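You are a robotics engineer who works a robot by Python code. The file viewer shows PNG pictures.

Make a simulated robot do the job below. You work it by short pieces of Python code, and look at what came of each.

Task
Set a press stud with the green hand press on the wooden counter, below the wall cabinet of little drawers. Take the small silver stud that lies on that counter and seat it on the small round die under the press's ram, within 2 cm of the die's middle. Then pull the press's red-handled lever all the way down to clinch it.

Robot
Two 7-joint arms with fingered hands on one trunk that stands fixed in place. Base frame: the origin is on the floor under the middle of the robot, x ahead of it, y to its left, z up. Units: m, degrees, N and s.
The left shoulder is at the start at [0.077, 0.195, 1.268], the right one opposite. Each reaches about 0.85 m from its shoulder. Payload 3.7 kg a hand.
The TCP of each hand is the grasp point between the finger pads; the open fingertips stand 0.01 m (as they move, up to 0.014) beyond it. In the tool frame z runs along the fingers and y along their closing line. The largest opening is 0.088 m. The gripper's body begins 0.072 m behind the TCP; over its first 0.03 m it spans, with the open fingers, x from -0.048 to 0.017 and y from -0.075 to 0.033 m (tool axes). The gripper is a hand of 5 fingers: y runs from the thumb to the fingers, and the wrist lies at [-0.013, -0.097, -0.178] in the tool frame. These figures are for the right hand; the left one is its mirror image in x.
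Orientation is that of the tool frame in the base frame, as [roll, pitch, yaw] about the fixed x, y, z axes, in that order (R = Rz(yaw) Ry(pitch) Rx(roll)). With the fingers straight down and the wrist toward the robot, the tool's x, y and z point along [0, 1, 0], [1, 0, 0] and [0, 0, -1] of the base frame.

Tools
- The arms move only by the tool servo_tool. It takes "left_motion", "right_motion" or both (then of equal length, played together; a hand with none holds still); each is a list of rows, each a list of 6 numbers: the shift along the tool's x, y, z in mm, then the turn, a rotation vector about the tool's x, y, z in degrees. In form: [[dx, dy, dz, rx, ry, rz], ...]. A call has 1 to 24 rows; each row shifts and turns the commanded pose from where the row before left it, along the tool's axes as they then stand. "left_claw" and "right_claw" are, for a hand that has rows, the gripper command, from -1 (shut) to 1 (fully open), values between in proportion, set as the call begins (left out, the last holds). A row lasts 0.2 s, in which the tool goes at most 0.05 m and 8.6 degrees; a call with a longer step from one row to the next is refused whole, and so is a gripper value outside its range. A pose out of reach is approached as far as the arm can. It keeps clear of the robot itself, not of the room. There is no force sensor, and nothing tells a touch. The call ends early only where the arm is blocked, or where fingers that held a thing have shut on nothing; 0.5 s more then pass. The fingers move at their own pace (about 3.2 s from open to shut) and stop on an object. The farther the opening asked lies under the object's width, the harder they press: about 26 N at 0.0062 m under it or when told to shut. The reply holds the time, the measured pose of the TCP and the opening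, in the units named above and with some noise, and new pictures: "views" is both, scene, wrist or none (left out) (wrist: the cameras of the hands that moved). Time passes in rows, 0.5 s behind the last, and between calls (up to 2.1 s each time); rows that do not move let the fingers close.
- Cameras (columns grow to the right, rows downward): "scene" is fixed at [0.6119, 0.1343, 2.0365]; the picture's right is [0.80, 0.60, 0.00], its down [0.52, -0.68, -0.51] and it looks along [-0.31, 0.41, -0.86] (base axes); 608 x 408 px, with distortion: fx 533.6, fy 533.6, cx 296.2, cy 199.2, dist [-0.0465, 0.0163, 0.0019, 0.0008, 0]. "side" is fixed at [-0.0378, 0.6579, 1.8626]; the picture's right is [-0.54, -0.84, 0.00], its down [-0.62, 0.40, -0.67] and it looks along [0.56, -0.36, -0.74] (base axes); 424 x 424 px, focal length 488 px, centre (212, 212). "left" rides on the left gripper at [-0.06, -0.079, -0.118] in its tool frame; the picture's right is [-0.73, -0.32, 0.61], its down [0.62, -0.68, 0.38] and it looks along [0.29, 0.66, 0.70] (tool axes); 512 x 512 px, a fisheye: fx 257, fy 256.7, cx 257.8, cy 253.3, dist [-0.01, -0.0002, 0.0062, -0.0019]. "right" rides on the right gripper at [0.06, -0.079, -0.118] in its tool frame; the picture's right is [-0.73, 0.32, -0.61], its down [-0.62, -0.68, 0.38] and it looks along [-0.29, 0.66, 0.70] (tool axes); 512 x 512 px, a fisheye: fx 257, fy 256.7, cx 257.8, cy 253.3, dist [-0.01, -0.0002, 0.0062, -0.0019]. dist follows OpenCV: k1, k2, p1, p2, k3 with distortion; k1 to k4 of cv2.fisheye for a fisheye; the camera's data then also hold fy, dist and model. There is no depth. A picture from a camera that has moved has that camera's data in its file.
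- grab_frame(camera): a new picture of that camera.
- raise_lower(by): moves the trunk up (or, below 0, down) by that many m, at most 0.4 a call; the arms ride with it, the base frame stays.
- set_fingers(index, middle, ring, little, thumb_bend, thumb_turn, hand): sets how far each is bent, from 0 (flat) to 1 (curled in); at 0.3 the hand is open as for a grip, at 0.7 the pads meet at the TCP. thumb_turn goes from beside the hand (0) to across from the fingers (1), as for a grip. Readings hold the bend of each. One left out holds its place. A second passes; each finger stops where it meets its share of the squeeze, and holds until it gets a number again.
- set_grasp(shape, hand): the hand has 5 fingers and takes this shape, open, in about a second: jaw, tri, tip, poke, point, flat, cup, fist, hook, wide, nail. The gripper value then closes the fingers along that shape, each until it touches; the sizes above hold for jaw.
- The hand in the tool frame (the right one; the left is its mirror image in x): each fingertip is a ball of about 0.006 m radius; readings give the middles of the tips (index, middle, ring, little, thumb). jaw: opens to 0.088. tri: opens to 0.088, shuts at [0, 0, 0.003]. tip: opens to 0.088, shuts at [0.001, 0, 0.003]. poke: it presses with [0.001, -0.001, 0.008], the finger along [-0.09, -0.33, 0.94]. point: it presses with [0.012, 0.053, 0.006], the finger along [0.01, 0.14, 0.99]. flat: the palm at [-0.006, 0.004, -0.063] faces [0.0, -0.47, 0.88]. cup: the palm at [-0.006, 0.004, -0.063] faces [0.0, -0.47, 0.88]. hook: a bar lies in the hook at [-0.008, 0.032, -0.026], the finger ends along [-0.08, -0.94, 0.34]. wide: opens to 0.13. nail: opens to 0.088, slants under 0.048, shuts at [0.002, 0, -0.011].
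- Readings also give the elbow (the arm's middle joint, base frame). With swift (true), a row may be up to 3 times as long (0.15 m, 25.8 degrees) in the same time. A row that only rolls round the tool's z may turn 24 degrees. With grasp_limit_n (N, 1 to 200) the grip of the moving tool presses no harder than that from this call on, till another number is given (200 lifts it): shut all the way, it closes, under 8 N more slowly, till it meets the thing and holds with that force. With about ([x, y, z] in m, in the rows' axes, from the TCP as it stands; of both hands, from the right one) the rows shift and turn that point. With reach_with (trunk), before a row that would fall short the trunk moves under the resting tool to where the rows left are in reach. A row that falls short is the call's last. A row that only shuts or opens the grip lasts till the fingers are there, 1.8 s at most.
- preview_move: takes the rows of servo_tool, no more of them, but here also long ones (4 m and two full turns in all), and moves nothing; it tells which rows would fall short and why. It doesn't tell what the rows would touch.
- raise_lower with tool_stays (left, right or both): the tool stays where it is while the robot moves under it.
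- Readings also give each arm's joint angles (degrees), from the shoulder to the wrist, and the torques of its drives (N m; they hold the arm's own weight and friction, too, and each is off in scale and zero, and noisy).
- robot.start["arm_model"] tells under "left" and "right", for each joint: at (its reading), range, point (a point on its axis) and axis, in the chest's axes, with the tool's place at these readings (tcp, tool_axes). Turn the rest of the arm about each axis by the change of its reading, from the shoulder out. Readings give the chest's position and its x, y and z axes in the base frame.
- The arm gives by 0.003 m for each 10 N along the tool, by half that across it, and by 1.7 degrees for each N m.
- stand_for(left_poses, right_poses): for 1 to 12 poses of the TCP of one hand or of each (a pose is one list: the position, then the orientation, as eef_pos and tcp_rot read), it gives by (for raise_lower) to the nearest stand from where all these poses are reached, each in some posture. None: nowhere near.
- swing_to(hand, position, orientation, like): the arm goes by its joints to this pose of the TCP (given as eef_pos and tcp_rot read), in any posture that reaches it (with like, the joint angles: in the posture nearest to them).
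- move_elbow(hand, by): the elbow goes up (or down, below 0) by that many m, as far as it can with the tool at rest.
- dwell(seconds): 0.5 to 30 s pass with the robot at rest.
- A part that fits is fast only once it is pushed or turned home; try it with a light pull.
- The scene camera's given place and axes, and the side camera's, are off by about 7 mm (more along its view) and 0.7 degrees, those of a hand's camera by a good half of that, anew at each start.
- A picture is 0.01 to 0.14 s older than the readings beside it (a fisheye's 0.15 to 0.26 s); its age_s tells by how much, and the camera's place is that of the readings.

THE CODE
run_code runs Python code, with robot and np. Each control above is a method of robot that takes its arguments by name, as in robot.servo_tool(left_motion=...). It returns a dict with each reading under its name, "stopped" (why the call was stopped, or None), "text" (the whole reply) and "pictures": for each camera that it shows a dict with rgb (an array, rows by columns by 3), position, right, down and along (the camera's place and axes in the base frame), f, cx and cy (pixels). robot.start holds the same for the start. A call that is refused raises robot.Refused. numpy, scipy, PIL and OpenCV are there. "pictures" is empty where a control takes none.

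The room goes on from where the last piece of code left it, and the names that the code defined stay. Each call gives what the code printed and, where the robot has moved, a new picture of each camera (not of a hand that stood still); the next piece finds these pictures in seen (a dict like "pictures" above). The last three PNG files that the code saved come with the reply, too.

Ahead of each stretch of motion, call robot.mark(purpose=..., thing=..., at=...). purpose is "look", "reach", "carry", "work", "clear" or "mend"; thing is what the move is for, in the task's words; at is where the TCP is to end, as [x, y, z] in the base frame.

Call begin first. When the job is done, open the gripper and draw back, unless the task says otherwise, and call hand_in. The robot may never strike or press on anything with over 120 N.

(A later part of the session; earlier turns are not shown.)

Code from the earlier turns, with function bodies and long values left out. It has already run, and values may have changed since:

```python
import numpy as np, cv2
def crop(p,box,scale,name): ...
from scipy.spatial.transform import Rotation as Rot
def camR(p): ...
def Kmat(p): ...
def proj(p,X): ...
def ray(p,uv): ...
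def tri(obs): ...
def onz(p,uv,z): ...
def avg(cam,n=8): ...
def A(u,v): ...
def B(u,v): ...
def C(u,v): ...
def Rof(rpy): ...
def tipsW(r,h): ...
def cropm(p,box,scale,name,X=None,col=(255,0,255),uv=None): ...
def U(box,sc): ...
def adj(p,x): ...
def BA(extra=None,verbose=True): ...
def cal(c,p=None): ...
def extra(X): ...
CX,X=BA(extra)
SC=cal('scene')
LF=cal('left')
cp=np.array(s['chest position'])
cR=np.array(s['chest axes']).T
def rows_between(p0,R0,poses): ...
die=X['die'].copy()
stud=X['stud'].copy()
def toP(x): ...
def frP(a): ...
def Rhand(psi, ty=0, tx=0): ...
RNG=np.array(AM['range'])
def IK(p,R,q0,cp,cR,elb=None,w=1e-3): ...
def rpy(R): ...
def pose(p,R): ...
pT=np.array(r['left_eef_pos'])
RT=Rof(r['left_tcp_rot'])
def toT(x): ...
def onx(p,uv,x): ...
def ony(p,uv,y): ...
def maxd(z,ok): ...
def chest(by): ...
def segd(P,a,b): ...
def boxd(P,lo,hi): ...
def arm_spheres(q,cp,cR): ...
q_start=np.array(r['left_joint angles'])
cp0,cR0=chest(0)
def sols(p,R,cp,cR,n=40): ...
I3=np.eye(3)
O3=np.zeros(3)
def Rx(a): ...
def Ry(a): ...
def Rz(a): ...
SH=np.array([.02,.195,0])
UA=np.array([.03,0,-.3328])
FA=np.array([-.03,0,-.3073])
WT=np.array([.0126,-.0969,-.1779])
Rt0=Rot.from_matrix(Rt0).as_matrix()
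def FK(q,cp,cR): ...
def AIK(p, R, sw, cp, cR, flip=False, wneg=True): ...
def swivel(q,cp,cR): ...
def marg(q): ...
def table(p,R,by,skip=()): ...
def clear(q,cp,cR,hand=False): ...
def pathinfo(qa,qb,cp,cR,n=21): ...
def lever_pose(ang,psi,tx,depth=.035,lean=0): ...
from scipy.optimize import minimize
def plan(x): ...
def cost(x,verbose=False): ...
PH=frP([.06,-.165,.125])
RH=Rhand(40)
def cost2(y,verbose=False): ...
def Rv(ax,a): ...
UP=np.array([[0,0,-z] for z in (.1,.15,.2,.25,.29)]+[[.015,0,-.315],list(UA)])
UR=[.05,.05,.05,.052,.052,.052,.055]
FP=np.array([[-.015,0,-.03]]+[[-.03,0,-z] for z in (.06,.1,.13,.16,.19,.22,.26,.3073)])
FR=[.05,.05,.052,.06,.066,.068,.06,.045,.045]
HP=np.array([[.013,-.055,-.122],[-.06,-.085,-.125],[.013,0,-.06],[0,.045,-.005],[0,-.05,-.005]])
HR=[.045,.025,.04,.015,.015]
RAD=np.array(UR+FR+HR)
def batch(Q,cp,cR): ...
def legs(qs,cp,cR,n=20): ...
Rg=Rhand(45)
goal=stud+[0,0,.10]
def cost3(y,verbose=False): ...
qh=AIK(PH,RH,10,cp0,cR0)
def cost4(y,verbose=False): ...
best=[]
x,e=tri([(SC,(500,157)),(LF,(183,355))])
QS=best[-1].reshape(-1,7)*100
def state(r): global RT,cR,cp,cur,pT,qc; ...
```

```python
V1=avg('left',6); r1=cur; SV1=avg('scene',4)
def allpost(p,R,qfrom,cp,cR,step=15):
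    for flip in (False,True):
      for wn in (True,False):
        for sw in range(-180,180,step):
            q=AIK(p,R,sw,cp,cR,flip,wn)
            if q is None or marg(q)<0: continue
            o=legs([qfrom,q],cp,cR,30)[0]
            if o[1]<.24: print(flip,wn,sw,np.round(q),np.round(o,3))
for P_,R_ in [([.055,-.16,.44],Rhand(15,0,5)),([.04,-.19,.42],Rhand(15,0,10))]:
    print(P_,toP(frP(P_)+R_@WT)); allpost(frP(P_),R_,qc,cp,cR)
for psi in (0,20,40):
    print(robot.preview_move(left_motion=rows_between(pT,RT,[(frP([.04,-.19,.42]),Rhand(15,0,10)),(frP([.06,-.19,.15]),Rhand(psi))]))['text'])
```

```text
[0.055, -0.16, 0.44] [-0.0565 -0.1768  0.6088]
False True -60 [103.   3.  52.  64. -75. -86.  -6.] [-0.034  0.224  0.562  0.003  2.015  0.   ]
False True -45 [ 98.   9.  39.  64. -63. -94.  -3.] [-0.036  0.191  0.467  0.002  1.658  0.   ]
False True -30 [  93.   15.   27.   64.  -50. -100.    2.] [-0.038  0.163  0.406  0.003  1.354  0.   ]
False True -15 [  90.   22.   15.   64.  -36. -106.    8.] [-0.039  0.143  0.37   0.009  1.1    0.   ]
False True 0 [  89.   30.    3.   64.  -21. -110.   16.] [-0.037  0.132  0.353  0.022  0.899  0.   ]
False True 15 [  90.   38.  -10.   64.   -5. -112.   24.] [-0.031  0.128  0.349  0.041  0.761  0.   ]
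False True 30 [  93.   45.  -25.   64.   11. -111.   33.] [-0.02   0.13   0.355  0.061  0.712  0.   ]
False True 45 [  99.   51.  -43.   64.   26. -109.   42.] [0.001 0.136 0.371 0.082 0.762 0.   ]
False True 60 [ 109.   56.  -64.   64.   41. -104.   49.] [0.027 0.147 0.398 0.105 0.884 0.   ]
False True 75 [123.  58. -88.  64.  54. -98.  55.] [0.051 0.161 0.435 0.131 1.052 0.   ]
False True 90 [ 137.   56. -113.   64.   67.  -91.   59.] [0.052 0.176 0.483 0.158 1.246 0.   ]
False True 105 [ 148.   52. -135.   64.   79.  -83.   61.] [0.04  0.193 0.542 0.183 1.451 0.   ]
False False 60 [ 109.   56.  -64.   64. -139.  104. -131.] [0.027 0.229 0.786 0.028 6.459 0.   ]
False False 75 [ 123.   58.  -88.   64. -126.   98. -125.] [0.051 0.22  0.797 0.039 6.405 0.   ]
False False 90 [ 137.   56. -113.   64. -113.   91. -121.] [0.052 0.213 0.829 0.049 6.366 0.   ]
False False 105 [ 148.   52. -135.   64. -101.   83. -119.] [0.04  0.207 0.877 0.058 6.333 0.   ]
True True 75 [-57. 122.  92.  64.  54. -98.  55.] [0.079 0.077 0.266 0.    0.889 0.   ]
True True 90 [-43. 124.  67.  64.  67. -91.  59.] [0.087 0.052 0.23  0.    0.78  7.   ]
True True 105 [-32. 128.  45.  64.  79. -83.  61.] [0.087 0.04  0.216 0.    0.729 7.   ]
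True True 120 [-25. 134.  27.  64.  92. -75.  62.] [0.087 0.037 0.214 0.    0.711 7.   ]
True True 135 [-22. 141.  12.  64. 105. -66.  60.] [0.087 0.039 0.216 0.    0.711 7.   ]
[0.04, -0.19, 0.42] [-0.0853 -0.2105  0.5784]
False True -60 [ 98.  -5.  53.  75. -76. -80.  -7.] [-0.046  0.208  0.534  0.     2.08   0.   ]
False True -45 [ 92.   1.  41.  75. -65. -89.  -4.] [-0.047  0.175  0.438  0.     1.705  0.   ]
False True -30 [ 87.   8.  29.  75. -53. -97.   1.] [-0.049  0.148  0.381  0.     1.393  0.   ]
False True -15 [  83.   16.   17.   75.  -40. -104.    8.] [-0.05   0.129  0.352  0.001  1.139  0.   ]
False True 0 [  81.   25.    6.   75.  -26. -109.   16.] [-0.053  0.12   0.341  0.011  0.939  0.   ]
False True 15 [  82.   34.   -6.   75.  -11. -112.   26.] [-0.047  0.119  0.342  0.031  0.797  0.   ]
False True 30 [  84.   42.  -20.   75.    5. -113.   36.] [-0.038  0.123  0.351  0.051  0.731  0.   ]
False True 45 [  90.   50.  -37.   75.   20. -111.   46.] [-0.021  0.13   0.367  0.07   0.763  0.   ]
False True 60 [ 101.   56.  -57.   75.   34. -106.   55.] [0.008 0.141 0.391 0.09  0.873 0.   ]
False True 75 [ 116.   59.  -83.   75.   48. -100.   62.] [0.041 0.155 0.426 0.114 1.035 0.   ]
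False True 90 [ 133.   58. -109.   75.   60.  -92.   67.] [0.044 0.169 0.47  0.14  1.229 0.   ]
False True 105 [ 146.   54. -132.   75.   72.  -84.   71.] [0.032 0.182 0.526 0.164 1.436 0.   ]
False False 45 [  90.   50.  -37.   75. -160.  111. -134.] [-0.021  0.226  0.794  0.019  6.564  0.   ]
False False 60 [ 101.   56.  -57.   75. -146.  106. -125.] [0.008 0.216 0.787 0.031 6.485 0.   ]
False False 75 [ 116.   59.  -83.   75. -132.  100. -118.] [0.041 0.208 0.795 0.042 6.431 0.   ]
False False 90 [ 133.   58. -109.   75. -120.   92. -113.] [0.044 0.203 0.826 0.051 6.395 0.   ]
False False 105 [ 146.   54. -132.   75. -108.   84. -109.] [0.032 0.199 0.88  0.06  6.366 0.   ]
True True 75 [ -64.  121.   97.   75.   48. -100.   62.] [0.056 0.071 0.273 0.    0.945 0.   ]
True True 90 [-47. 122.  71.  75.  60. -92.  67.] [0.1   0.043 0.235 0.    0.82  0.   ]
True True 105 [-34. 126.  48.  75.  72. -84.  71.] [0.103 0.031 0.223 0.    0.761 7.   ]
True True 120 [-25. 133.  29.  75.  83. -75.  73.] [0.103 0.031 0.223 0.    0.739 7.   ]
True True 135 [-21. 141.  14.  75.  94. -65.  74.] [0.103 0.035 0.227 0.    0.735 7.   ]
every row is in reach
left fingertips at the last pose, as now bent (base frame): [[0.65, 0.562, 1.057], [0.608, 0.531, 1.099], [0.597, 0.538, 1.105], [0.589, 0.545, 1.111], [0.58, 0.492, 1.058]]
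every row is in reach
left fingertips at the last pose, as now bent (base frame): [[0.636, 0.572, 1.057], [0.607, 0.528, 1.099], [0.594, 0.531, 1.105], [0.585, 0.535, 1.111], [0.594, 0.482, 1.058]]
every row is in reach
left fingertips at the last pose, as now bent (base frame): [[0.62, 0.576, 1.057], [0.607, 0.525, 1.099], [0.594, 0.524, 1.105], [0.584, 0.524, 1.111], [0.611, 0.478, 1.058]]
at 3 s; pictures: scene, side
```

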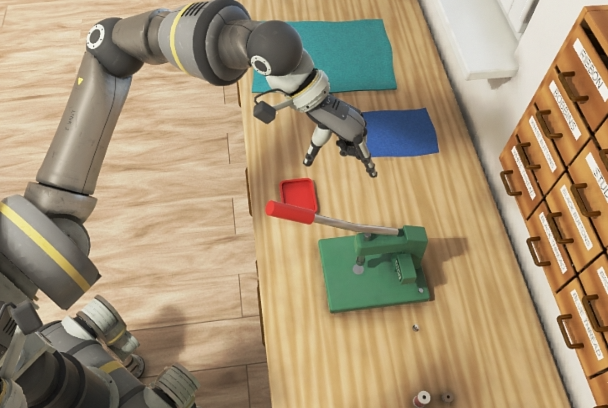

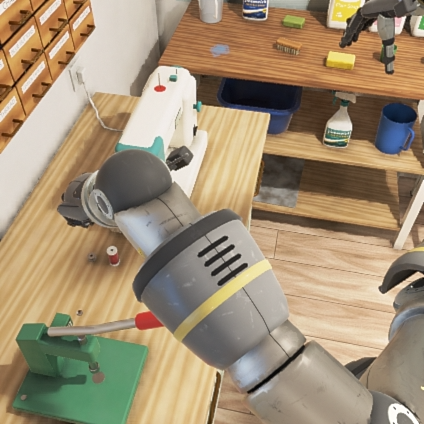

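```python
from scipy.interpolate import CubicSpline
from scipy.spatial.transform import Slerp, RotationSpline
def path(way,step=.04,rstep=7,start=None,ease=True,n=None):
    p0,R0=start if start else (pT,RT)
    Ps=np.array([p0]+[w[0] for w in way]); Rs=Rot.from_matrix(np.array([R0]+[w[1] for w in way]))
    seg=np.maximum(np.linalg.norm(np.diff(Ps,axis=0),axis=1)/step,np.degrees((Rs[:-1].inv()*Rs[1:]).magnitude())/rstep)+1e-6
    k=np.r_[0,np.cumsum(seg)]; N=n or int(np.ceil(k[-1]*1.05))+(1 if ease else 0)
    w=np.ones(N)
    if ease and N>2: w[0]=w[-1]=.5
    a=np.cumsum(w)/w.sum()*k[-1]; a[-1]=k[-1]
    cs=CubicSpline(k,Ps,bc_type='natural'); sl=Slerp(k,Rs)
    return [(cs(t),sl(t).as_matrix()) for t in a]
def jac(q,cp,cR):
    t,R,_,_=FK(q,cp,cR); J=np.zeros((6,7))
    for i in range(7):
        d=q.copy(); d[i]+=.01; t2,R2,_,_=FK(d,cp,cR); J[:3,i]=(t2-t)/.01; J[3:,i]=Rot.from_matrix(R2@R.T).as_rotvec()/.01
    return t,R,J
def simik(poses,q,cp,cR,show=True):
    q=q.copy(); out=[]
    for p,Rg_ in poses:
        for it in range(12):
            t,R,J=jac(q,cp,cR); e=np.r_[p-t,Rot.from_matrix(Rg_@R.T).as_rotvec()]
            q=np.clip(q+np.linalg.pinv(J)@e*(.3 if it<8 else 1),RNG[:,0],RNG[:,1])
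        worst=[batch(k[None],cp,cR)[2][0,:2].min() for k in [AIK(p,Rg_,sw,cp,cR) for sw in range(-60,200,10)] if k is not None and abs(k[5])<115]
        if show: print(toP(p),np.round(q),'sw',round(swivel(q,cp,cR)),np.round(batch(q[None],cp,cR)[2][0],2),'worst',round(min(worst),3) if worst else None)
        out.append(q.copy())
    return out
way=[(frP([.04,-.12,.45]),Rhand(5,0,0)),(frP([.085,-.2,.3]),Rhand(28)),(frP([.085,-.2,.15]),Rhand(42))]
ps=path(way); simik(ps,qc,cp,cR)
print(robot.preview_move(left_motion=rows_between(pT,RT,ps+[(frP([.06,-.16,.0]),Rhand(42)),(frP([-.03,-.05,.03]),Rhand(55,30))]))['text'])
```

```text
[-0.073  -0.0401  0.4726] [ 35. 125. -15.  92. 118. -64.  21.] sw 99 [0.14 0.18 0.3  0.38 0.47 0.35 0.32 0.22] worst 0.081
[-0.0438 -0.0573  0.4741] [ 22. 128.  -9.  86. 117. -62.  26.] sw 108 [0.16 0.19 0.31 0.37 0.48 0.34 0.32 0.19] worst 0.084
[-0.016  -0.0749  0.4731] [ 10. 131.  -4.  81. 117. -61.  31.] sw 117 [0.18 0.2  0.3  0.37 0.48 0.33 0.31 0.16] worst 0.057
[ 0.0094 -0.0929  0.4679] [  0. 135.  -1.  74. 118. -61.  35.] sw 125 [0.2  0.21 0.3  0.36 0.48 0.31 0.3  0.13] worst 0.036
[ 0.0316 -0.1116  0.457 ] [ -9. 139.   1.  68. 119. -62.  39.] sw 134 [0.21 0.22 0.3  0.35 0.47 0.29 0.27 0.11] worst 0.007
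[ 0.0495 -0.131   0.4388] [-17. 142.   2.  64. 120. -62.  44.] sw 140 [0.22 0.23 0.28 0.33 0.45 0.26 0.25 0.09] worst 0.008
[ 0.0632 -0.1507  0.4135] [-24. 144.   2.  61. 121. -60.  50.] sw 145 [0.22 0.23 0.27 0.31 0.43 0.22 0.24 0.08] worst 0.009
[ 0.0731 -0.1691  0.3827] [-30. 147.   2.  59. 121. -59.  57.] sw 150 [0.21 0.23 0.25 0.28 0.4  0.19 0.22 0.07] worst 0.006
[ 0.0799 -0.1851  0.3483] [-35. 147.   3.  58. 120. -59.  64.] sw 153 [0.19 0.23 0.22 0.25 0.36 0.16 0.22 0.06] worst 0.003
[ 0.0841 -0.1971  0.312 ] [-41. 147.   4.  56. 118. -59.  72.] sw 154 [0.17 0.2  0.19 0.21 0.32 0.14 0.22 0.06] worst 0.002
[ 0.0863 -0.2041  0.2755] [-46. 147.   6.  56. 116. -60.  78.] sw 154 [0.16 0.19 0.17 0.18 0.28 0.1  0.22 0.06] worst -0.003
[ 0.087  -0.2063  0.2394] [-50. 147.   8.  55. 114. -59.  84.] sw 155 [0.14 0.17 0.15 0.15 0.25 0.07 0.22 0.06] worst -0.007
[ 0.0866 -0.2051  0.2035] [-54. 147.   9.  55. 113. -59.  89.] sw 156 [0.13 0.16 0.14 0.13 0.21 0.06 0.22 0.06] worst -0.011
[ 0.0856 -0.2019  0.1678] [-59. 147.  10.  54. 112. -59.  94.] sw 157 [0.11 0.15 0.13 0.1  0.18 0.05 0.22 0.06] worst -0.012
[ 0.085 -0.2    0.15 ] [-61. 147.  11.  53. 111. -59.  96.] sw 157 [0.11 0.14 0.13 0.09 0.16 0.05 0.23 0.07] worst -0.011
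left hand would fall short: row 16 (row 16: joint 1, 2 at its end (1 is at the shoulder); short by 0.058 m and 0.0 degrees; another posture of the arm reaches the last pose; with reach_with the robot looks for a place from which the rows are in reach)
left fingertips at the last pose, as now bent (base frame): [[0.445, 0.611, 0.937], [0.427, 0.555, 0.97], [0.413, 0.55, 0.969], [0.402, 0.547, 0.969], [0.462, 0.514, 0.938]]
at 3 s; pictures: scene, side
```

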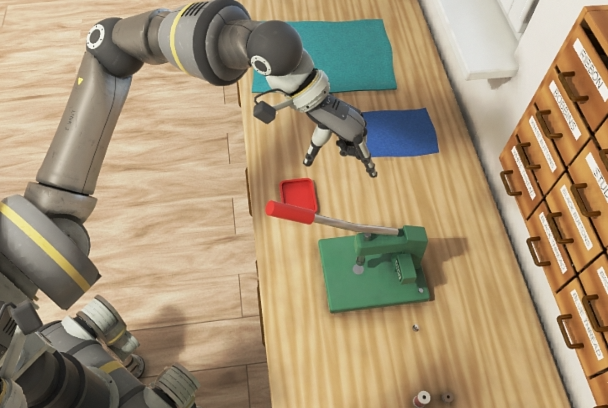

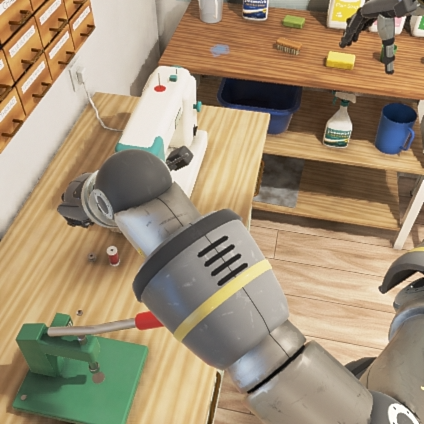

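```python
print(QS[0])
def miss(q):
    pts=FK(q,O3,I3)[2]; n=pts[5]-pts[1]; n/=np.linalg.norm(n); a=(pts[2]-pts[1])/.1
    return np.degrees(np.arccos(a@n)-np.arccos(n[1]))
print('miss',miss(qc),miss(AIK(pT,RT,95,cp,cR,True)),FK(qc,cp,cR)[0]-pT)
def simelbow(q,by,st):
    q=q.copy(); p,Rg_,pts,_=FK(q,cp,cR); zt=pts[3][2]+by
    for i in range(400):
        t,R,J=jac(q,cp,cR); n=np.linalg.svd(J)[2][-1]; z=FK(q,cp,cR)[2][3][2]
        if z<zt: break
        if FK(q+n*.01,cp,cR)[2][3][2]>z: n=-n
        q=q+n*st
        for it in range(3):
            t,R,J=jac(q,cp,cR); q=q+np.linalg.pinv(J)@np.r_[p-t,Rot.from_matrix(Rg_@R.T).as_rotvec()]
        if marg(q)<0: break
    return q
for by in (-.1,-.12,-.13,-.14,-.15,-.17):
    print(by,[np.round(simelbow(qc,by,st)).tolist() for st in (.5,2,5)])
```

```text
[  98.2362   89.6315  -39.1456   93.4576   84.3518 -100.9973   25.6762]
miss -0.18935250464362677 0.13031804010338113 [0.0005 0.0007 0.0017]
-0.1 [[52.0, 101.0, -4.0, 93.0, 94.0, -89.0, 26.0], [53.0, 100.0, -4.0, 93.0, 94.0, -90.0, 26.0], [53.0, 99.0, -3.0, 93.0, 93.0, -91.0, 26.0]]
-0.12 [[54.0, 95.0, -0.0, 93.0, 89.0, -95.0, 26.0], [54.0, 95.0, 0.0, 94.0, 89.0, -96.0, 26.0], [54.0, 94.0, 1.0, 94.0, 88.0, -97.0, 26.0]]
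-0.13 [[53.0, 92.0, 4.0, 93.0, 87.0, -98.0, 26.0], [53.0, 92.0, 4.0, 94.0, 86.0, -98.0, 26.0], [53.0, 92.0, 4.0, 93.0, 86.0, -99.0, 26.0]]
-0.14 [[-42.0, 90.0, 101.0, 93.0, 84.0, -101.0, 26.0], [-67.0, 90.0, 126.0, 93.0, 84.0, -101.0, 26.0], [-69.0, 90.0, 129.0, 94.0, 84.0, -101.0, 26.0]]
-0.15 [[-42.0, 90.0, 101.0, 93.0, 84.0, -101.0, 26.0], [-67.0, 90.0, 126.0, 93.0, 84.0, -101.0, 26.0], [-69.0, 90.0, 129.0, 94.0, 84.0, -101.0, 26.0]]
-0.17 [[-42.0, 90.0, 101.0, 93.0, 84.0, -101.0, 26.0], [-67.0, 90.0, 126.0, 93.0, 84.0, -101.0, 26.0], [-69.0, 90.0, 129.0, 94.0, 84.0, -101.0, 26.0]]
at 3 s; pictures: none, as the robot has not moved
```

```python
def jac(q,cp,cR):
    a=np.radians(q); R1=cR@Ry(-a[0]); R2=R1@Rx(a[1]); R3=R2@Rz(a[2]); sh=cp+cR@SH; el=sh+R3@UA; R4=R3@Ry(-a[3]); w=el+R4@FA
    R5=R4@Rz(a[4]); R6=R5@Ry(-a[5]); Rt=R6@Rz(a[6])@Rt0; t=w-Rt@WT
    ax=np.array([-cR[:,1],R1[:,0],R2[:,2],-R3[:,1],R4[:,2],-R5[:,1],R6[:,2]]); o=np.array([sh,sh,sh,el,w,w,w])
    return t,Rt,np.r_[np.cross(ax,t-o).T,ax.T]*np.pi/180
Pn=toP(pT)
for by in (-.115,-.125):
  for dn in (.02,.035):
    q1=simelbow(qc,by,.5); print('---',by,dn,np.round(q1))
    ps=[(frP(Pn+[0,0,-dn/2]),RT),(frP(Pn+[0,0,-dn]),RT)]
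    ps+=path([(frP([.055,-.10,.445]),Rhand(5,0,-10)),(frP([.085,-.18,.3]),Rhand(25,0,-10)),(frP([.085,-.18,.15]),Rhand(40,0,-5))],start=ps[-1])
    simik(ps,q1,cp,cR)
```

```text
.] sw 32 [0.04 0.13 0.28 0.34 0.37 0.31 0.3  0.1 ] worst 0.036
[ 0.059  -0.1047  0.4402] [ 108.   50.  -39.   44.   30. -110.   22.] sw 33 [0.05 0.14 0.27 0.32 0.38 0.29 0.29 0.08] worst 0.044
[ 0.0712 -0.1242  0.4164] [ 105.   48.  -40.   42.   28. -107.   27.] sw 35 [0.04 0.13 0.25 0.3  0.37 0.26 0.29 0.07] worst 0.043
[ 0.0787 -0.144   0.3859] [ 101.   47.  -40.   42.   28. -106.   34.] sw 38 [0.03 0.12 0.23 0.27 0.36 0.22 0.29 0.06] worst 0.034
[ 0.0828 -0.162   0.3511] [  96.   46.  -39.   44.   28. -104.   41.] sw 41 [0.02 0.1  0.21 0.24 0.34 0.19 0.29 0.06] worst 0.023
[ 0.0846 -0.1761  0.314 ] [  91.   46.  -39.   46.   27. -103.   48.] sw 43 [0.01 0.08 0.19 0.21 0.32 0.16 0.29 0.06] worst 0.013
[ 0.0854 -0.1845  0.2767] [  86.   46.  -38.   49.   27. -102.   54.] sw 45 [0.   0.07 0.17 0.18 0.28 0.13 0.3  0.06] worst -0.0
[ 0.0856 -0.1873  0.2401] [  81.   46.  -38.   51.   26. -101.   60.] sw 48 [-0.    0.05  0.15  0.15  0.25  0.1   0.3   0.06] worst -0.013
[ 0.0855 -0.186   0.2039] [ 76.  46. -38.  53.  25. -99.  66.] sw 50 [-0.01  0.04  0.13  0.12  0.21  0.08  0.31  0.06] worst -0.021
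[ 0.0852 -0.1823  0.1679] [ 72.  46. -38.  53.  24. -98.  71.] sw 52 [0.   0.03 0.12 0.09 0.18 0.07 0.31 0.06] worst -0.025
[ 0.085 -0.18   0.15 ] [ 70.  46. -38.  53.  24. -97.  74.] sw 53 [0.01 0.03 0.11 0.08 0.16 0.07 0.31 0.07] worst -0.027
--- -0.115 0.035 [ 54.  97.  -2.  93.  91. -94.  26.]
[-0.0878 -0.0315  0.4539] [ 66. 100. -19.  96.  94. -88.  26.] sw 61 [0.12 0.16 0.29 0.37 0.39 0.35 0.33 0.23] worst 0.097
[-0.0878 -0.0315  0.4364] [ 69. 104. -27.  99.  96. -82.  26.] sw 67 [0.1  0.15 0.27 0.35 0.4  0.34 0.33 0.23] worst 0.093
[-0.0715 -0.0368  0.4417] [ 63.  96. -16.  95.  88. -91.  28.] sw 60 [0.12 0.15 0.27 0.35 0.37 0.34 0.33 0.21] worst 0.08
[-0.0395 -0.0476  0.4512] [  78.   73.  -11.   86.   61. -114.   23.] sw 32 [0.06 0.13 0.26 0.35 0.32 0.33 0.33 0.18] worst 0.051
[-0.0093 -0.0593  0.4578] [  91.   66.  -22.   76.   50. -115.   21.] sw 30 [0.03 0.12 0.25 0.35 0.33 0.33 0.32 0.15] worst 0.06
[ 0.018  -0.0724  0.4595] [  99.   60.  -29.   65.   41. -115.   19.] sw 30 [0.03 0.12 0.26 0.35 0.35 0.32 0.31 0.12] worst 0.048
[ 0.0411 -0.0873  0.4544] [ 105.   55.  -34.   54.   33. -113.   19.] sw 30 [0.04 0.13 0.27 0.34 0.36 0.31 0.3  0.1 ] worst 0.035
[ 0.059  -0.1047  0.4405] [ 107.   50.  -38.   44.   28. -110.   21.] sw 32 [0.05 0.14 0.27 0.32 0.37 0.29 0.29 0.08] worst 0.045
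[ 0.0712 -0.1242  0.4173] [ 105.   48.  -38.   42.   27. -107.   26.] sw 34 [0.04 0.13 0.25 0.3  0.37 0.26 0.29 0.07] worst 0.044
[ 0.0787 -0.144   0.3869] [ 101.   46.  -38.   42.   26. -106.   33.] sw 36 [0.03 0.12 0.23 0.28 0.35 0.22 0.29 0.06] worst 0.035
[ 0.0828 -0.162   0.3517] [  96.   46.  -37.   44.   26. -105.   40.] sw 39 [0.02 0.1  0.21 0.25 0.34 0.19 0.29 0.06] worst 0.023
[ 0.0846 -0.1761  0.3141] [  91.   45.  -37.   46.   26. -104.   47.] sw 41 [0.01 0.08 0.19 0.21 0.32 0.16 0.29 0.06] worst 0.013
[ 0.0854 -0.1845  0.2766] [  85.   45.  -36.   49.   25. -103.   54.] sw 44 [0.   0.07 0.17 0.18 0.28 0.13 0.3  0.06] worst -0.0
[ 0.0856 -0.1873  0.2398] [  80.   45.  -36.   51.   25. -101.   60.] sw 46 [-0.    0.05  0.15  0.15  0.25  0.1   0.3   0.06] worst -0.013
[ 0.0855 -0.186   0.2036] [  75.   46.  -36.   53.   24. -100.   65.] sw 49 [-0.    0.04  0.13  0.12  0.21  0.08  0.31  0.06] worst -0.021
[ 0.0852 -0.1823  0.1678] [ 71.  46. -36.  53.  23. -98.  71.] sw 50 [0.   0.03 0.12 0.09 0.18 0.07 0.31 0.06] worst -0.025
[ 0.085 -0.18   0.15 ] [ 69.  45. -36.  53.  22. -97.  73.] sw 51 [0.01 0.03 0.11 0.08 0.16 0.07 0.31 0.07] worst -0.027
--- -0.125 0.02 [ 54.  94.   1.  94.  88. -97.  26.]
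[-0.0878 -0.0315  0.4614] [ 62.  99. -14.  95.  93. -90.  26.] sw 60 [0.13 0.17 0.29 0.37 0.39 0.35 0.33 0.23] worst 0.097
[-0.0878 -0.0315  0.4514] [ 65. 102. -20.  97.  95. -86.  26.] sw 64 [0.12 0.16 0.28 0.36 0.39 0.34 0.33 0.23] worst 0.096
[-0.0715 -0.0368  0.4549] [ 47.  94.   3.  93.  86. -94.  28.] sw 56 [0.13 0.17 0.28 0.36 0.37 0.34 0.33 0.21] worst 0.081
[-0.0395 -0.0476  0.4608] [ 20. 109.  13.  84.  97. -82.  29.] sw 80 [0.15 0.18 0.29 0.36 0.44 0.34 0.33 0.18] worst 0.086
[-0.0093 -0.0593  0.4641] [  5. 117.  17.  75. 103. -78.  30.] sw 94 [0.18 0.19 0.29 0.35 0.45 0.33 0.32 0.15] worst 0.063
[ 0.018  -0.0724  0.4629] [ -8. 124.  20.  64. 107. -78.  30.] sw 105 [0.2  0.21 0.29 0.35 0.46 0.32 0.31 0.12] worst 0.051
[ 0.0411 -0.0873  0.4556] [-19. 130.  22.  53. 111. -79.  30.] sw 114 [0.19 0.22 0.28 0.34 0.46 0.31 0.29 0.1 ] worst 0.036
[ 0.059  -0.1047  0.4402] [-29. 134.  23.  44. 114. -80.  31.] sw 121 [0.17 0.23 0.27 0.32 0.45 0.29 0.28 0.08] worst 0.044
[ 0.0712 -0.1242  0.4164] [-34. 136.  24.  42. 115. -78.  37.] sw 126 [0.16 0.23 0.25 0.3  0.42 0.26 0.27 0.07] worst 0.043
[ 0.0787 -0.144   0.3859] [-38. 137.  23.  42. 115. -76.  43.] sw 130 [0.15 0.23 0.23 0.27 0.39 0.22 0.26 0.06] worst 0.034
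[ 0.0828 -0.162   0.3511] [-42. 139.  22.  44. 115. -73.  51.] sw 133 [0.14 0.22 0.21 0.24 0.36 0.19 0.26 0.06] worst 0.023
[ 0.0846 -0.1761  0.314 ] [-45. 139.  22.  46. 115. -71.  59.] sw 136 [0.13 0.2  0.19 0.21 0.32 0.16 0.25 0.06] worst 0.013
[ 0.0854 -0.1845  0.2767] [-48. 140.  20.  49. 114. -68.  66.] sw 140 [0.13 0.18 0.17 0.18 0.28 0.13 0.25 0.06] worst -0.0
[ 0.0856 -0.1873  0.2401] [-51. 141.  19.  51. 113. -65.  74.] sw 143 [0.12 0.17 0.15 0.15 0.25 0.1  0.25 0.06] worst -0.013
[ 0.0855 -0.186   0.2039] [-54. 141.  17.  53. 112. -62.  81.] sw 146 [0.11 0.15 0.13 0.12 0.21 0.08 0.25 0.06] worst -0.021
[ 0.0852 -0.1823  0.1679] [-58. 142.  16.  53. 111. -60.  87.] sw 149 [0.1  0.13 0.12 0.09 0.18 0.07 0.25 0.06] worst -0.025
[ 0.085 -0.18   0.15 ] [-60. 142.  15.  53. 111. -59.  90.] sw 151 [0.09 0.13 0.11 0.08 0.16 0.07 0.25 0.07] worst -0.027
--- -0.125 0.035 [ 54.  94.   1.  94.  88. -97.  26.]
[-0.0878 -0.0315  0.4539] [ 65. 101. -19.  96.  94. -88.  26.] sw 62 [0.12 0.16 0.29 0.37 0.39 0.35 0.33 0.23] worst 0.097
[-0.0878 -0.0315  0.4364] [ 68. 104. -27.  99.  96. -82.  26.] sw 68 [0.1  0.15 0.27 0.35 0.4  0.34 0.33 0.23] worst 0.093
[-0.0715 -0.0368  0.4417] [ 62.  96. -15.  95.  88. -90.  28.] sw 60 [0.12 0.15 0.27 0.35 0.37 0.34 0.33 0.21] worst 0.08
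[-0.0395 -0.0476  0.4512] [  78.   72.   -9.   86.   59. -115.   22.] sw 31 [0.05 0.13 0.26 0.35 0.31 0.33 0.33 0.18] worst 0.051
[-0.0093 -0.0593  0.4578] [  91.   66.  -21.   76.   49. -115.   20.] sw 29 [0.03 0.11 0.25 0.35 0.33 0.33 0.32 0.15] worst 0.06
[ 0.018  -0.0724  0.4595] [  99.   60.  -28.   65.   40. -115.   19.] sw 29 [0.03 0.12 0.26 0.35 0.35 0.32 0.31 0.12] worst 0.048
[ 0.0411 -0.0873  0.4544] [ 104.   55.  -34.   54.   33. -113.   19.] sw 30 [0.03 0.13 0.27 0.34 0.36 0.31 0.3  0.1 ] worst 0.035
[ 0.059  -0.1047  0.4405] [ 107.   50.  -37.   44.   28. -110.   21.] sw 31 [0.05 0.14 0.27 0.32 0.37 0.29 0.29 0.08] worst 0.045
[ 0.0712 -0.1242  0.4173] [ 105.   48.  -38.   42.   26. -107.   26.] sw 33 [0.04 0.13 0.25 0.3  0.37 0.26 0.29 0.07] worst 0.044
[ 0.0787 -0.144   0.3869] [ 101.   46.  -37.   42.   26. -106.   33.] sw 36 [0.03 0.12 0.23 0.28 0.35 0.22 0.29 0.06] worst 0.035
[ 0.0828 -0.162   0.3517] [  96.   46.  -37.   44.   26. -105.   40.] sw 39 [0.02 0.1  0.21 0.25 0.34 0.19 0.29 0.06] worst 0.023
[ 0.0846 -0.1761  0.3141] [  90.   45.  -36.   46.   25. -104.   47.] sw 41 [0.01 0.08 0.19 0.21 0.32 0.16 0.29 0.06] worst 0.013
[ 0.0854 -0.1845  0.2766] [  85.   45.  -36.   49.   25. -103.   53.] sw 43 [0.   0.07 0.17 0.18 0.28 0.13 0.3  0.06] worst -0.0
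[ 0.0856 -0.1873  0.2398] [  80.   45.  -36.   51.   24. -101.   59.] sw 46 [-0.    0.05  0.15  0.15  0.25  0.1   0.3   0.06] worst -0.013
[ 0.0855 -0.186   0.2036] [  75.   45.  -35.   53.   23. -100.   65.] sw 48 [-0.    0.04  0.13  0.12  0.21  0.08  0.31  0.06] worst -0.021
[ 0.0852 -0.1823  0.1678] [ 71.  45. -35.  53.  22. -98.  70.] sw 50 [0.   0.03 0.12 0.09 0.18 0.07 0.31 0.06] worst -0.025
[ 0.085 -0.18   0.15 ] [ 69.  45. -35.  53.  22. -97.  73.] sw 51 [0.01 0.03 0.11 0.08 0.16 0.07 0.31 0.07] worst -0.027
at 3 s; pictures: none, as the robot has not moved
```

```python
for d,psi,tx in [([-.01,-.04,-.03],-24,10),([-.02,-.07,-.035],-24,10),([-.03,-.06,-.03],-15,10),([0,0,-.035],-24,5)]:
    p1,R1=frP(Pn+d),Rhand(psi,5,tx)
    q1=simik(path([(p1,R1)]),qc,cp,cR,False)[-1]; print(d,np.round(q1),'miss',round(miss(q1),1),FK(q1,cp,cR)[2][3])
    for by in (-.1,-.12,-.14,-.16,-.18):
        q2=simelbow(q1,by,1); print('    ',by,np.round(q2),np.round(batch(q2[None],cp,cR)[2][0,:2],3))
print(np.round(Rot.from_matrix(Rhand(-24).T@RT).as_rotvec(degrees=True)))
```

```text
[-0.01, -0.04, -0.03] [ 39. 127. -20. 107. 109. -53.  29.] miss 2.5 [-0.0102  0.4659  1.4459]
     -0.1 [ 55. 106. -16. 107.  91. -77.  33.] [0.11  0.156]
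     -0.12 [ 61. 101. -17. 107.  87. -83.  33.] [0.11  0.156]
     -0.14 [ 72.  97. -24. 107.  84. -88.  33.] [0.11  0.156]
     -0.16 [116.  93. -64. 107.  80. -93.  32.] [0.11  0.156]
     -0.18 [ 170.   93. -117.  107.   78.  -96.   31.] [0.11  0.156]
[-0.02, -0.07, -0.035] [ 35. 129. -17. 110. 107. -51.  35.] miss 0.5 [0.0004 0.4596 1.4599]
     -0.1 [ 45. 107.  -8. 110.  90. -75.  39.] [0.116 0.164]
     -0.12 [ 48. 102.  -7. 110.  87. -80.  39.] [0.116 0.164]
     -0.14 [ 51.  97.  -6. 110.  84. -85.  39.] [0.116 0.164]
     -0.16 [ 59.  93. -10. 110.  81. -90.  38.] [0.116 0.164]
     -0.18 [ 171.   91. -120.  110.   79.  -93.   37.] [0.116 0.164]
[-0.03, -0.06, -0.03] [ 34. 135. -18. 114. 105. -51.  46.] miss -0.0 [-0.0112  0.4359  1.4847]
     -0.1 [ 44. 112.  -8. 114.  88. -76.  50.] [0.116 0.17 ]
     -0.12 [ 46. 108.  -7. 114.  86. -81.  49.] [0.116 0.17 ]
     -0.14 [ 47. 103.  -5. 114.  83. -86.  49.] [0.116 0.17 ]
     -0.16 [ 49.  98.  -3. 114.  80. -91.  48.] [0.116 0.17 ]
     -0.18 [ 51.  93.  -1. 114.  76. -96.  47.] [0.116 0.17 ]
[0, 0, -0.035] [ 42. 125. -23. 100. 113. -60.  20.] miss 3.3 [-0.0106  0.4735  1.4334]
     -0.1 [ 61. 104. -20. 100.  92. -84.  25.] [0.104 0.147]
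     -0.12 [ 70. 100. -24. 100.  89. -89.  25.] [0.104 0.147]
     -0.14 [ 91.  95. -40. 100.  84. -95.  25.] [0.104 0.147]
     -0.16 [ 165.   94. -110.  100.   80. -101.   24.] [0.104 0.147]
     -0.18 [ 170.   94. -114.  100.   79. -101.   24.] [0.104 0.147]
[ -5. -11.  -1.]
at 3 s; pictures: none, as the robot has not moved
```

```python
p1,R1=frP(Pn+[-.005,-.035,-.04]),Rhand(-24,5,8)
q1=simik(path([(p1,R1)]),qc,cp,cR,False)[-1]; print(np.round(q1),miss(q1))
WAY=[(frP([.045,-.135,.44]),Rhand(10,0,-5)),(frP([.10,-.20,.30]),Rhand(42,0,-8)),(frP([.10,-.19,.16]),Rhand(48,0,-4))]
for by in (-.145,-.16):
    q2=simelbow(q1,by,1); print('--',by,np.round(q2))
    simik(path(WAY,start=(p1,R1)),q2,cp,cR)
```

```text
[ 39. 126. -21. 106. 110. -55.  27.] 2.810858636320076
-- -0.145 [ 81.  95. -33. 106.  83. -89.  31.]
[-0.0787 -0.0719  0.4362] [ 81.  89. -31. 102.  78. -96.  32.] sw 56 [0.12 0.15 0.27 0.35 0.35 0.3  0.29 0.22] worst 0.081
[-0.0509 -0.083   0.4448] [  87.   79.  -31.   95.   66. -106.   32.] sw 48 [0.09 0.16 0.28 0.35 0.33 0.3  0.29 0.19] worst 0.058
[-0.024  -0.0946  0.4511] [  93.   71.  -34.   86.   56. -111.   32.] sw 44 [0.05 0.13 0.26 0.35 0.33 0.3  0.3  0.16] worst 0.035
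[ 0.0014 -0.107   0.4534] [  98.   64.  -38.   77.   48. -113.   32.] sw 43 [0.03 0.12 0.26 0.35 0.34 0.29 0.31 0.14] worst 0.022
[ 0.0248 -0.1204  0.4502] [ 102.   58.  -42.   67.   41. -113.   33.] sw 42 [0.03 0.12 0.26 0.34 0.35 0.28 0.31 0.12] worst 0.021
[ 0.0454 -0.1353  0.4397] [ 104.   53.  -45.   57.   35. -111.   35.] sw 43 [0.03 0.12 0.27 0.33 0.36 0.26 0.3  0.1 ] worst 0.024
[ 0.0628 -0.1516  0.4211] [ 104.   49.  -47.   50.   32. -109.   40.] sw 44 [0.04 0.13 0.27 0.31 0.37 0.23 0.29 0.08] worst 0.036
[ 0.0771 -0.1679  0.3954] [ 104.   45.  -48.   44.   29. -106.   46.] sw 46 [0.05 0.13 0.25 0.29 0.36 0.2  0.28 0.07] worst 0.044
[ 0.0881 -0.1826  0.3644] [ 102.   42.  -49.   37.   26. -103.   52.] sw 47 [0.05 0.13 0.23 0.26 0.36 0.16 0.27 0.06] worst 0.052
[ 0.0959 -0.1942  0.3296] [ 101.   38.  -50.   30.   25. -100.   58.] sw 48 [0.06 0.14 0.21 0.23 0.34 0.14 0.25 0.05] worst 0.061
[ 0.1007 -0.2008  0.2929] [ 99.  35. -50.  24.  24. -97.  64.] sw 49 [0.07 0.14 0.18 0.2  0.3  0.12 0.24 0.05] worst 0.067
[ 0.1026 -0.2019  0.2554] [ 93.  37. -49.  29.  24. -97.  69.] sw 51 [0.05 0.11 0.16 0.17 0.26 0.09 0.26 0.05] worst 0.05
[ 0.1024 -0.1988  0.2174] [ 88.  39. -49.  34.  25. -97.  73.] sw 53 [0.04 0.09 0.14 0.14 0.23 0.07 0.28 0.05] worst 0.033
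[ 0.1009 -0.1932  0.1792] [ 82.  41. -48.  38.  25. -95.  77.] sw 56 [0.03 0.07 0.13 0.11 0.19 0.06 0.29 0.05] worst 0.02
[ 0.1  -0.19  0.16] [ 80.  41. -48.  39.  25. -94.  79.] sw 57 [0.03 0.06 0.12 0.09 0.17 0.06 0.3  0.05] worst 0.015
-- -0.16 [125.  93. -74. 106.  80. -94.  31.]
[-0.0787 -0.0719  0.4362] [124.  90. -74. 102.  78. -95.  32.] sw 57 [0.12 0.15 0.27 0.35 0.35 0.3  0.29 0.22] worst 0.081
[-0.0509 -0.083   0.4448] [124.  83. -75.  95.  73. -98.  35.] sw 58 [0.12 0.17 0.28 0.35 0.36 0.3  0.29 0.19] worst 0.058
[-0.024  -0.0946  0.4511] [ 124.   77.  -76.   86.   69. -101.   37.] sw 60 [0.1  0.18 0.29 0.35 0.37 0.3  0.3  0.16] worst 0.035
[ 0.0014 -0.107   0.4534] [ 124.   71.  -78.   77.   65. -102.   39.] sw 62 [0.09 0.17 0.29 0.35 0.39 0.29 0.31 0.14] worst 0.022
[ 0.0248 -0.1204  0.4502] [ 123.   64.  -80.   67.   61. -103.   41.] sw 65 [0.08 0.17 0.29 0.34 0.4  0.28 0.31 0.12] worst 0.021
[ 0.0454 -0.1353  0.4397] [ 122.   58.  -81.   57.   59. -102.   43.] sw 67 [0.08 0.16 0.28 0.33 0.4  0.26 0.3  0.1 ] worst 0.024
[ 0.0628 -0.1516  0.4211] [ 120.   54.  -83.   50.   57. -101.   48.] sw 70 [0.07 0.16 0.27 0.31 0.4  0.23 0.29 0.08] worst 0.036
[ 0.0771 -0.1679  0.3954] [117.  49. -84.  44.  56. -99.  54.] sw 73 [0.07 0.16 0.25 0.29 0.4  0.2  0.28 0.07] worst 0.044
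[ 0.0881 -0.1826  0.3644] [113.  45. -84.  37.  55. -97.  59.] sw 76 [0.07 0.16 0.23 0.26 0.37 0.16 0.27 0.06] worst 0.052
[ 0.0959 -0.1942  0.3296] [110.  41. -85.  30.  55. -95.  64.] sw 78 [0.07 0.15 0.21 0.23 0.34 0.14 0.25 0.05] worst 0.061
[ 0.1007 -0.2008  0.2929] [106.  38. -85.  24.  55. -93.  69.] sw 80 [0.07 0.15 0.18 0.2  0.3  0.12 0.24 0.05] worst 0.067
[ 0.1026 -0.2019  0.2554] [102.  40. -85.  29.  55. -92.  75.] sw 82 [0.06 0.12 0.16 0.17 0.26 0.09 0.26 0.05] worst 0.05
[ 0.1024 -0.1988  0.2174] [ 98.  42. -85.  34.  54. -91.  80.] sw 84 [0.04 0.1  0.14 0.14 0.23 0.07 0.28 0.05] worst 0.033
[ 0.1009 -0.1932  0.1792] [ 94.  44. -85.  38.  54. -89.  85.] sw 86 [0.02 0.08 0.13 0.11 0.19 0.06 0.29 0.05] worst 0.02
[ 0.1  -0.19  0.16] [ 92.  45. -86.  39.  54. -88.  88.] sw 87 [0.02 0.07 0.12 0.09 0.17 0.06 0.29 0.05] worst 0.015
at 3 s; pictures: none, as the robot has not moved
```

```python
CMD=[pT.copy(),RT.copy()]
def claw(w): return float(2*w/.088-1)
def go(poses,w=None,**kw):
    rows=rows_between(CMD[0],CMD[1],poses)
    if w is not None: kw['left_claw']=claw(w)
    r=robot.servo_tool(left_motion=rows,**kw); state(r)
    CMD[0],CMD[1]=poses[-1][0].copy(),poses[-1][1].copy()
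    print('   err mm',np.round((pT-CMD[0])*1000,1),'deg',np.round(Rot.from_matrix(RT@CMD[1].T).as_rotvec(degrees=True),2))
    return r
r=go(path([(p1,R1)],start=CMD),w=.027)
print('miss',miss(qc),r['left_fingertips'])
if not r['stopped'] and miss(qc)>2:
    bys=np.arange(-.10,-.22,-.004); J1=np.array([simelbow(qc,b,1)[0] for b in bys]); by=float(bys[np.argmax(J1>125)]); print(by)
    r=robot.move_elbow(hand='left',by=by); state(r); print(r['text'])
```

```text
t 4.1 stopped None tcp [0.4206 0.5096 1.3403] P [-0.091  -0.0659  0.4318] [171.9, 5.2, 110.8] w 0.0462 
   q [ 38.6 125.9 -20.2 104.9 109.4 -55.3  27.1] sw 103 tq [1.92, 12.4, 8.41, -4.17, -0.08, 0.46, 0.27] chest [0.0559 0.0007 1.2714] 
   clear [0.106 0.148 0.274 0.35  0.441 0.307 0.288 0.235]
   err mm [0.9 1.7 0.4] deg [-0.17 -0.15  0.16]
miss 2.4500651856955873 [[-0.0009, 0.0217, -0.0106], [0.008, -0.003, -0.0403], [0.0206, -0.0067, -0.0465], [0.0311, -0.0071, -0.0524], [-0.0009, -0.0343, -0.0034]]
-0.16000000000000006
t 7.1 stopped None tcp [0.421  0.5095 1.34  ] P [-0.0908 -0.0663  0.4315] [172.0, 5.2, 110.8] w 0.0273 
   q [ 91.5  93.5 -41.7 104.7  81.9 -92.1  30.7] sw 58 tq [3.59, 0.23, 7.56, -0.3, -0.13, 0.49, 0.25] chest [ 0.0572 -0.0008  1.2679] 
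   clear [0.104 0.147 0.272 0.348 0.354 0.305 0.287 0.236]
t: 7.1
left_eef_pos: [0.421, 0.5095, 1.34]
left_tcp_rot: [172.0, 5.2, 110.8]
left_gripper_width: 0.0273
left_shape: nail
left_bend: [0.68, 0.93, 0.95, 0.96, 0.5, 1.0]
left_fingertips: [[-0.0019, 0.02, -0.0101], [0.008, -0.003, -0.0403], [0.0206, -0.0067, -0.0465], [0.0302, -0.0062, -0.0518], [-0.0007, -0.0203, -0.0105]]
left_joint angles: [91.5, 93.5, -41.7, 104.7, 81.9, -92.1, 30.7]
left_joint torques: [3.59, 0.23, 7.56, -0.3, -0.13, 0.49, 0.25]
left_elbow: [0.0806, 0.5275, 1.289]
right_eef_pos: [0.4296, 0.0474, 1.4516]
right_tcp_rot: [-180.0, -0.1, 90.0]
right_gripper_width: 0.0878
right_shape: jaw
right_bend: [0.3, 0.3, 0.3, 0.3, 0.3, 0.97]
right_fingertips: [[0.0051, 0.0494, 0.0025], [-0.0086, 0.0504, 0.0036], [-0.0236, 0.0505, -0.0004], [-0.036, 0.0479, -0.0153], [0.0, -0.0499, 0.001]]
right_joint angles: [146.0, 14.9, -84.2, 88.9, -76.8, 99.3, -104.2]
right_joint torques: [9.57, 2.06, 6.58, -5.04, -0.49, -0.26, 0.0]
right_elbow: [0.2834, -0.2542, 1.5214]
trunk travel left (down, up): [-0.286, 0.129]
chest position: [0.0572, -0.0008, 1.2679]
chest axes: [[0.9956, 0.0, -0.0936], [0.0, 1.0, 0.0], [0.0936, 0.0, 0.9956]]
at 7 s; pictures: scene, left, side
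```

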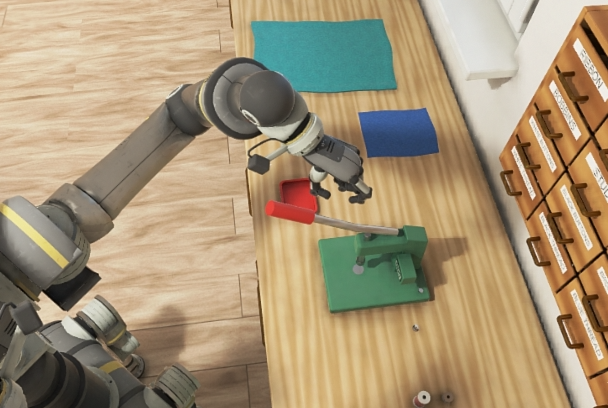

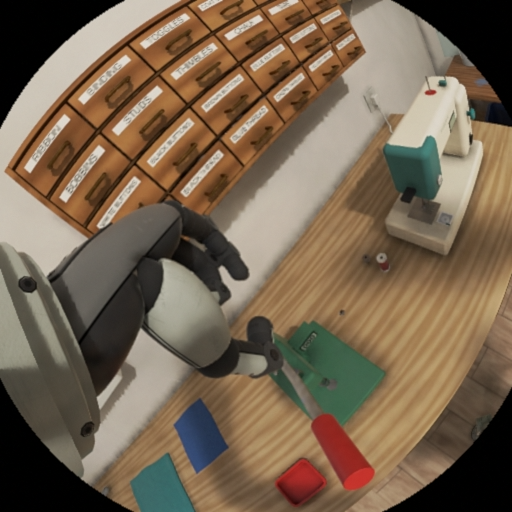

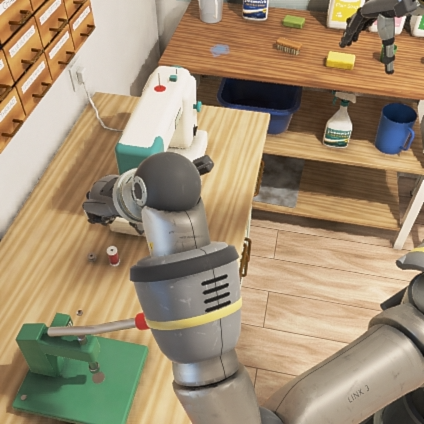

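```python
V2=avg('left',6); r2=cur; SV2=avg('scene',4)
CMD=[pT.copy(),RT.copy()]
WAY=[(frP([.045,-.135,.455]),Rhand(10,0,-5)),(frP([.095,-.20,.30]),Rhand(42,0,-7)),(frP([.10,-.195,.19]),Rhand(48,0,-5))]
ps=path(WAY); simik(ps,qc,cp,cR)
print(robot.preview_move(left_motion=rows_between(pT,RT,ps+[(frP([.06,-.16,.0]),Rhand(42)),(frP([-.03,-.05,.03]),Rhand(55,30))]))['text'])
cropm(cal('left',V2),(170,190,400,440),4,'c.png',np.r_[tipsW(cur,'left'),[stud,die,X['spool']]])
cropm(cal('scene',SV2),(270,110,400,230),7,'a.png',tipsW(cur,'left'))
```

```text
[-0.0775 -0.0714  0.4382] [ 92.  89. -40. 101.  77. -97.  32.] sw 55 [0.12 0.15 0.28 0.35 0.35 0.3  0.29 0.22] worst 0.081
[-0.0512 -0.0819  0.4507] [  96.   80.  -40.   93.   68. -105.   32.] sw 49 [0.09 0.17 0.29 0.35 0.34 0.3  0.29 0.19] worst 0.06
[-0.0258 -0.0928  0.4607] [ 101.   72.  -42.   85.   59. -109.   32.] sw 46 [0.06 0.14 0.28 0.36 0.34 0.3  0.3  0.17] worst 0.04
[-0.0018 -0.1044  0.4665] [ 105.   65.  -45.   75.   51. -112.   32.] sw 44 [0.04 0.13 0.27 0.36 0.35 0.3  0.31 0.14] worst 0.03
[ 0.0203 -0.1169  0.4665] [ 108.   59.  -48.   66.   45. -112.   32.] sw 44 [0.04 0.13 0.28 0.36 0.37 0.29 0.31 0.12] worst 0.032
[ 0.0397 -0.1306  0.459 ] [ 110.   54.  -51.   56.   40. -111.   34.] sw 46 [0.05 0.14 0.28 0.35 0.38 0.27 0.3  0.1 ] worst 0.033
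[ 0.0561 -0.1457  0.4425] [ 110.   50.  -53.   49.   36. -109.   38.] sw 47 [0.05 0.14 0.29 0.33 0.38 0.25 0.29 0.09] worst 0.044
[ 0.0694 -0.1614  0.4178] [ 108.   47.  -54.   45.   34. -107.   44.] sw 49 [0.05 0.14 0.27 0.31 0.38 0.21 0.28 0.07] worst 0.048
[ 0.0799 -0.1763  0.3871] [ 106.   44.  -55.   41.   32. -105.   50.] sw 51 [0.05 0.14 0.25 0.28 0.37 0.18 0.28 0.06] worst 0.05
[ 0.0878 -0.1889  0.3522] [ 103.   42.  -55.   37.   31. -103.   57.] sw 53 [0.05 0.13 0.22 0.25 0.36 0.15 0.27 0.06] worst 0.051
[ 0.0933 -0.1977  0.3155] [ 100.   40.  -55.   33.   30. -101.   63.] sw 54 [0.05 0.13 0.2  0.22 0.32 0.13 0.26 0.06] worst 0.054
[ 0.0968 -0.2016  0.2788] [  97.   39.  -55.   32.   29. -100.   69.] sw 56 [0.05 0.11 0.17 0.19 0.29 0.11 0.26 0.06] worst 0.049
[ 0.0987 -0.2008  0.243 ] [ 92.  40. -55.  34.  30. -98.  73.] sw 57 [0.04 0.1  0.15 0.16 0.25 0.08 0.28 0.05] worst 0.038
[ 0.0997 -0.1972  0.2076] [ 88.  41. -55.  36.  30. -97.  77.] sw 59 [0.03 0.08 0.14 0.13 0.22 0.06 0.29 0.05] worst 0.027
[ 0.1   -0.195  0.19 ] [ 86.  41. -54.  37.  30. -96.  79.] sw 60 [0.03 0.07 0.13 0.11 0.2  0.06 0.29 0.05] worst 0.023
every row is in reach
left fingertips at the last pose, as now bent (base frame): [[0.444, 0.582, 0.949], [0.425, 0.555, 0.97], [0.412, 0.55, 0.969], [0.4, 0.548, 0.969], [0.45, 0.542, 0.949]]
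at 7 s; pictures: scene, side, c.png, a.png
```

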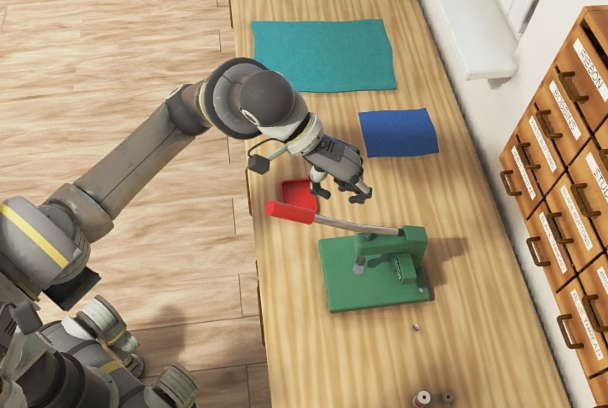

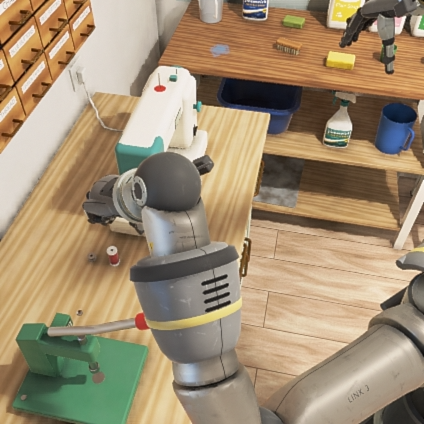

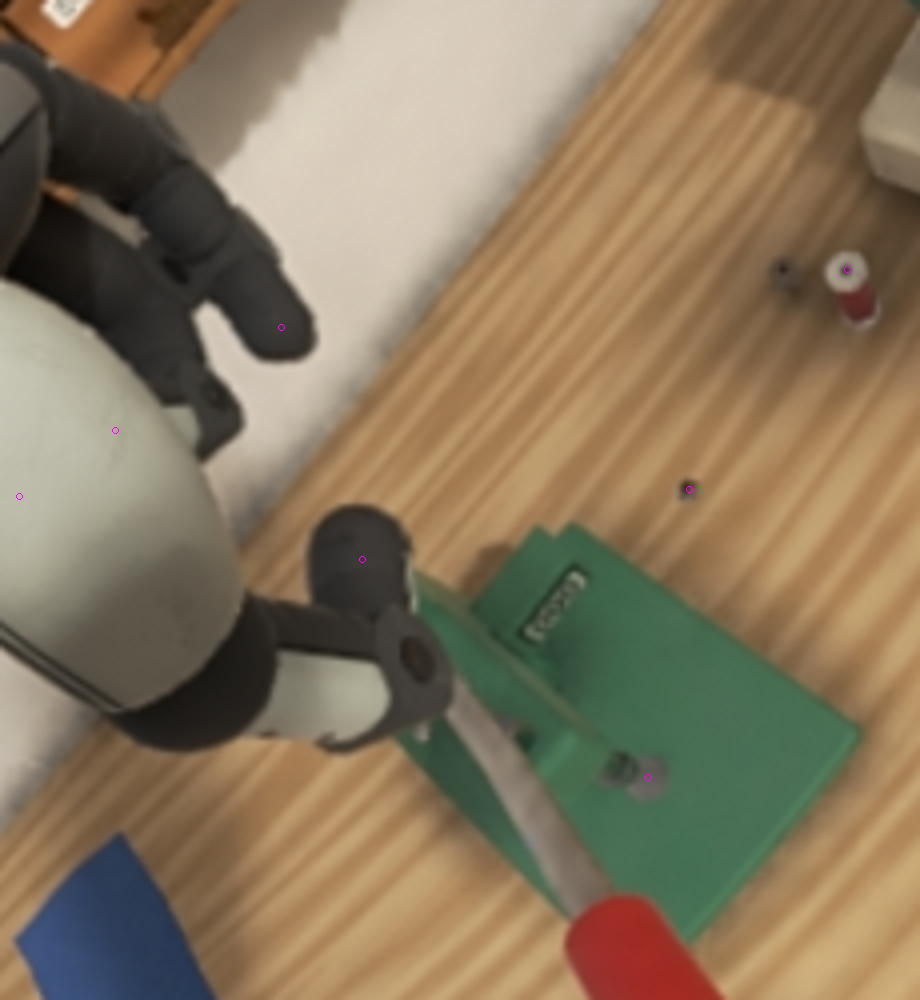

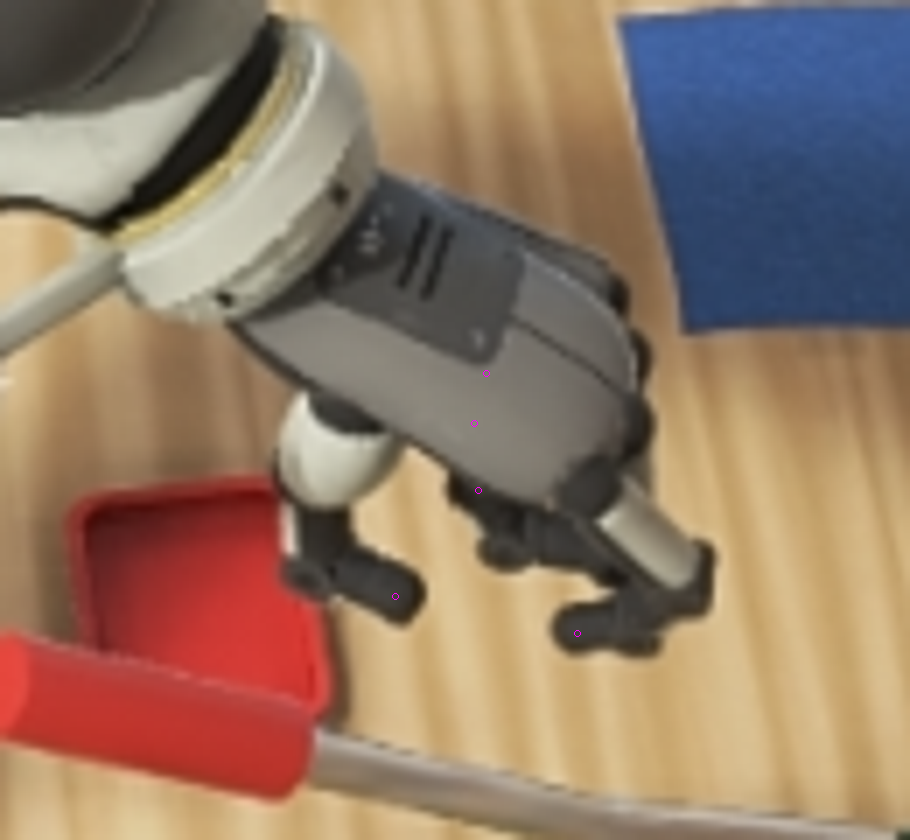

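```python
WAY=[(frP([.045,-.135,.455]),Rhand(10,0,-5)),(frP([.088,-.189,.352]),Rhand(33,0,-6.5)),(frP([.098,-.20,.25]),Rhand(46,0,-6))]
r=go(path(WAY,start=CMD))
```

```text
t 10.1 stopped None tcp [0.6487 0.5466 1.1585] P [ 0.0965 -0.201   0.25  ] [-174.1, -0.2, -179.2] w 0.0273 
   q [  92.    40.1  -53.2   35.6   28.1 -100.1   73.1] sw 56 tq [13.91, -0.21, 4.23, 5.25, -0.31, 0.03, 0.22] chest [ 0.0583 -0.0013  1.2685] 
   clear [0.039 0.098 0.158 0.164 0.259 0.086 0.278 0.058]
   err mm [-0.3 -1.8  0. ] deg [ 0.1  0.2 -0.2]
at 10 s; pictures: scene, left, side
```

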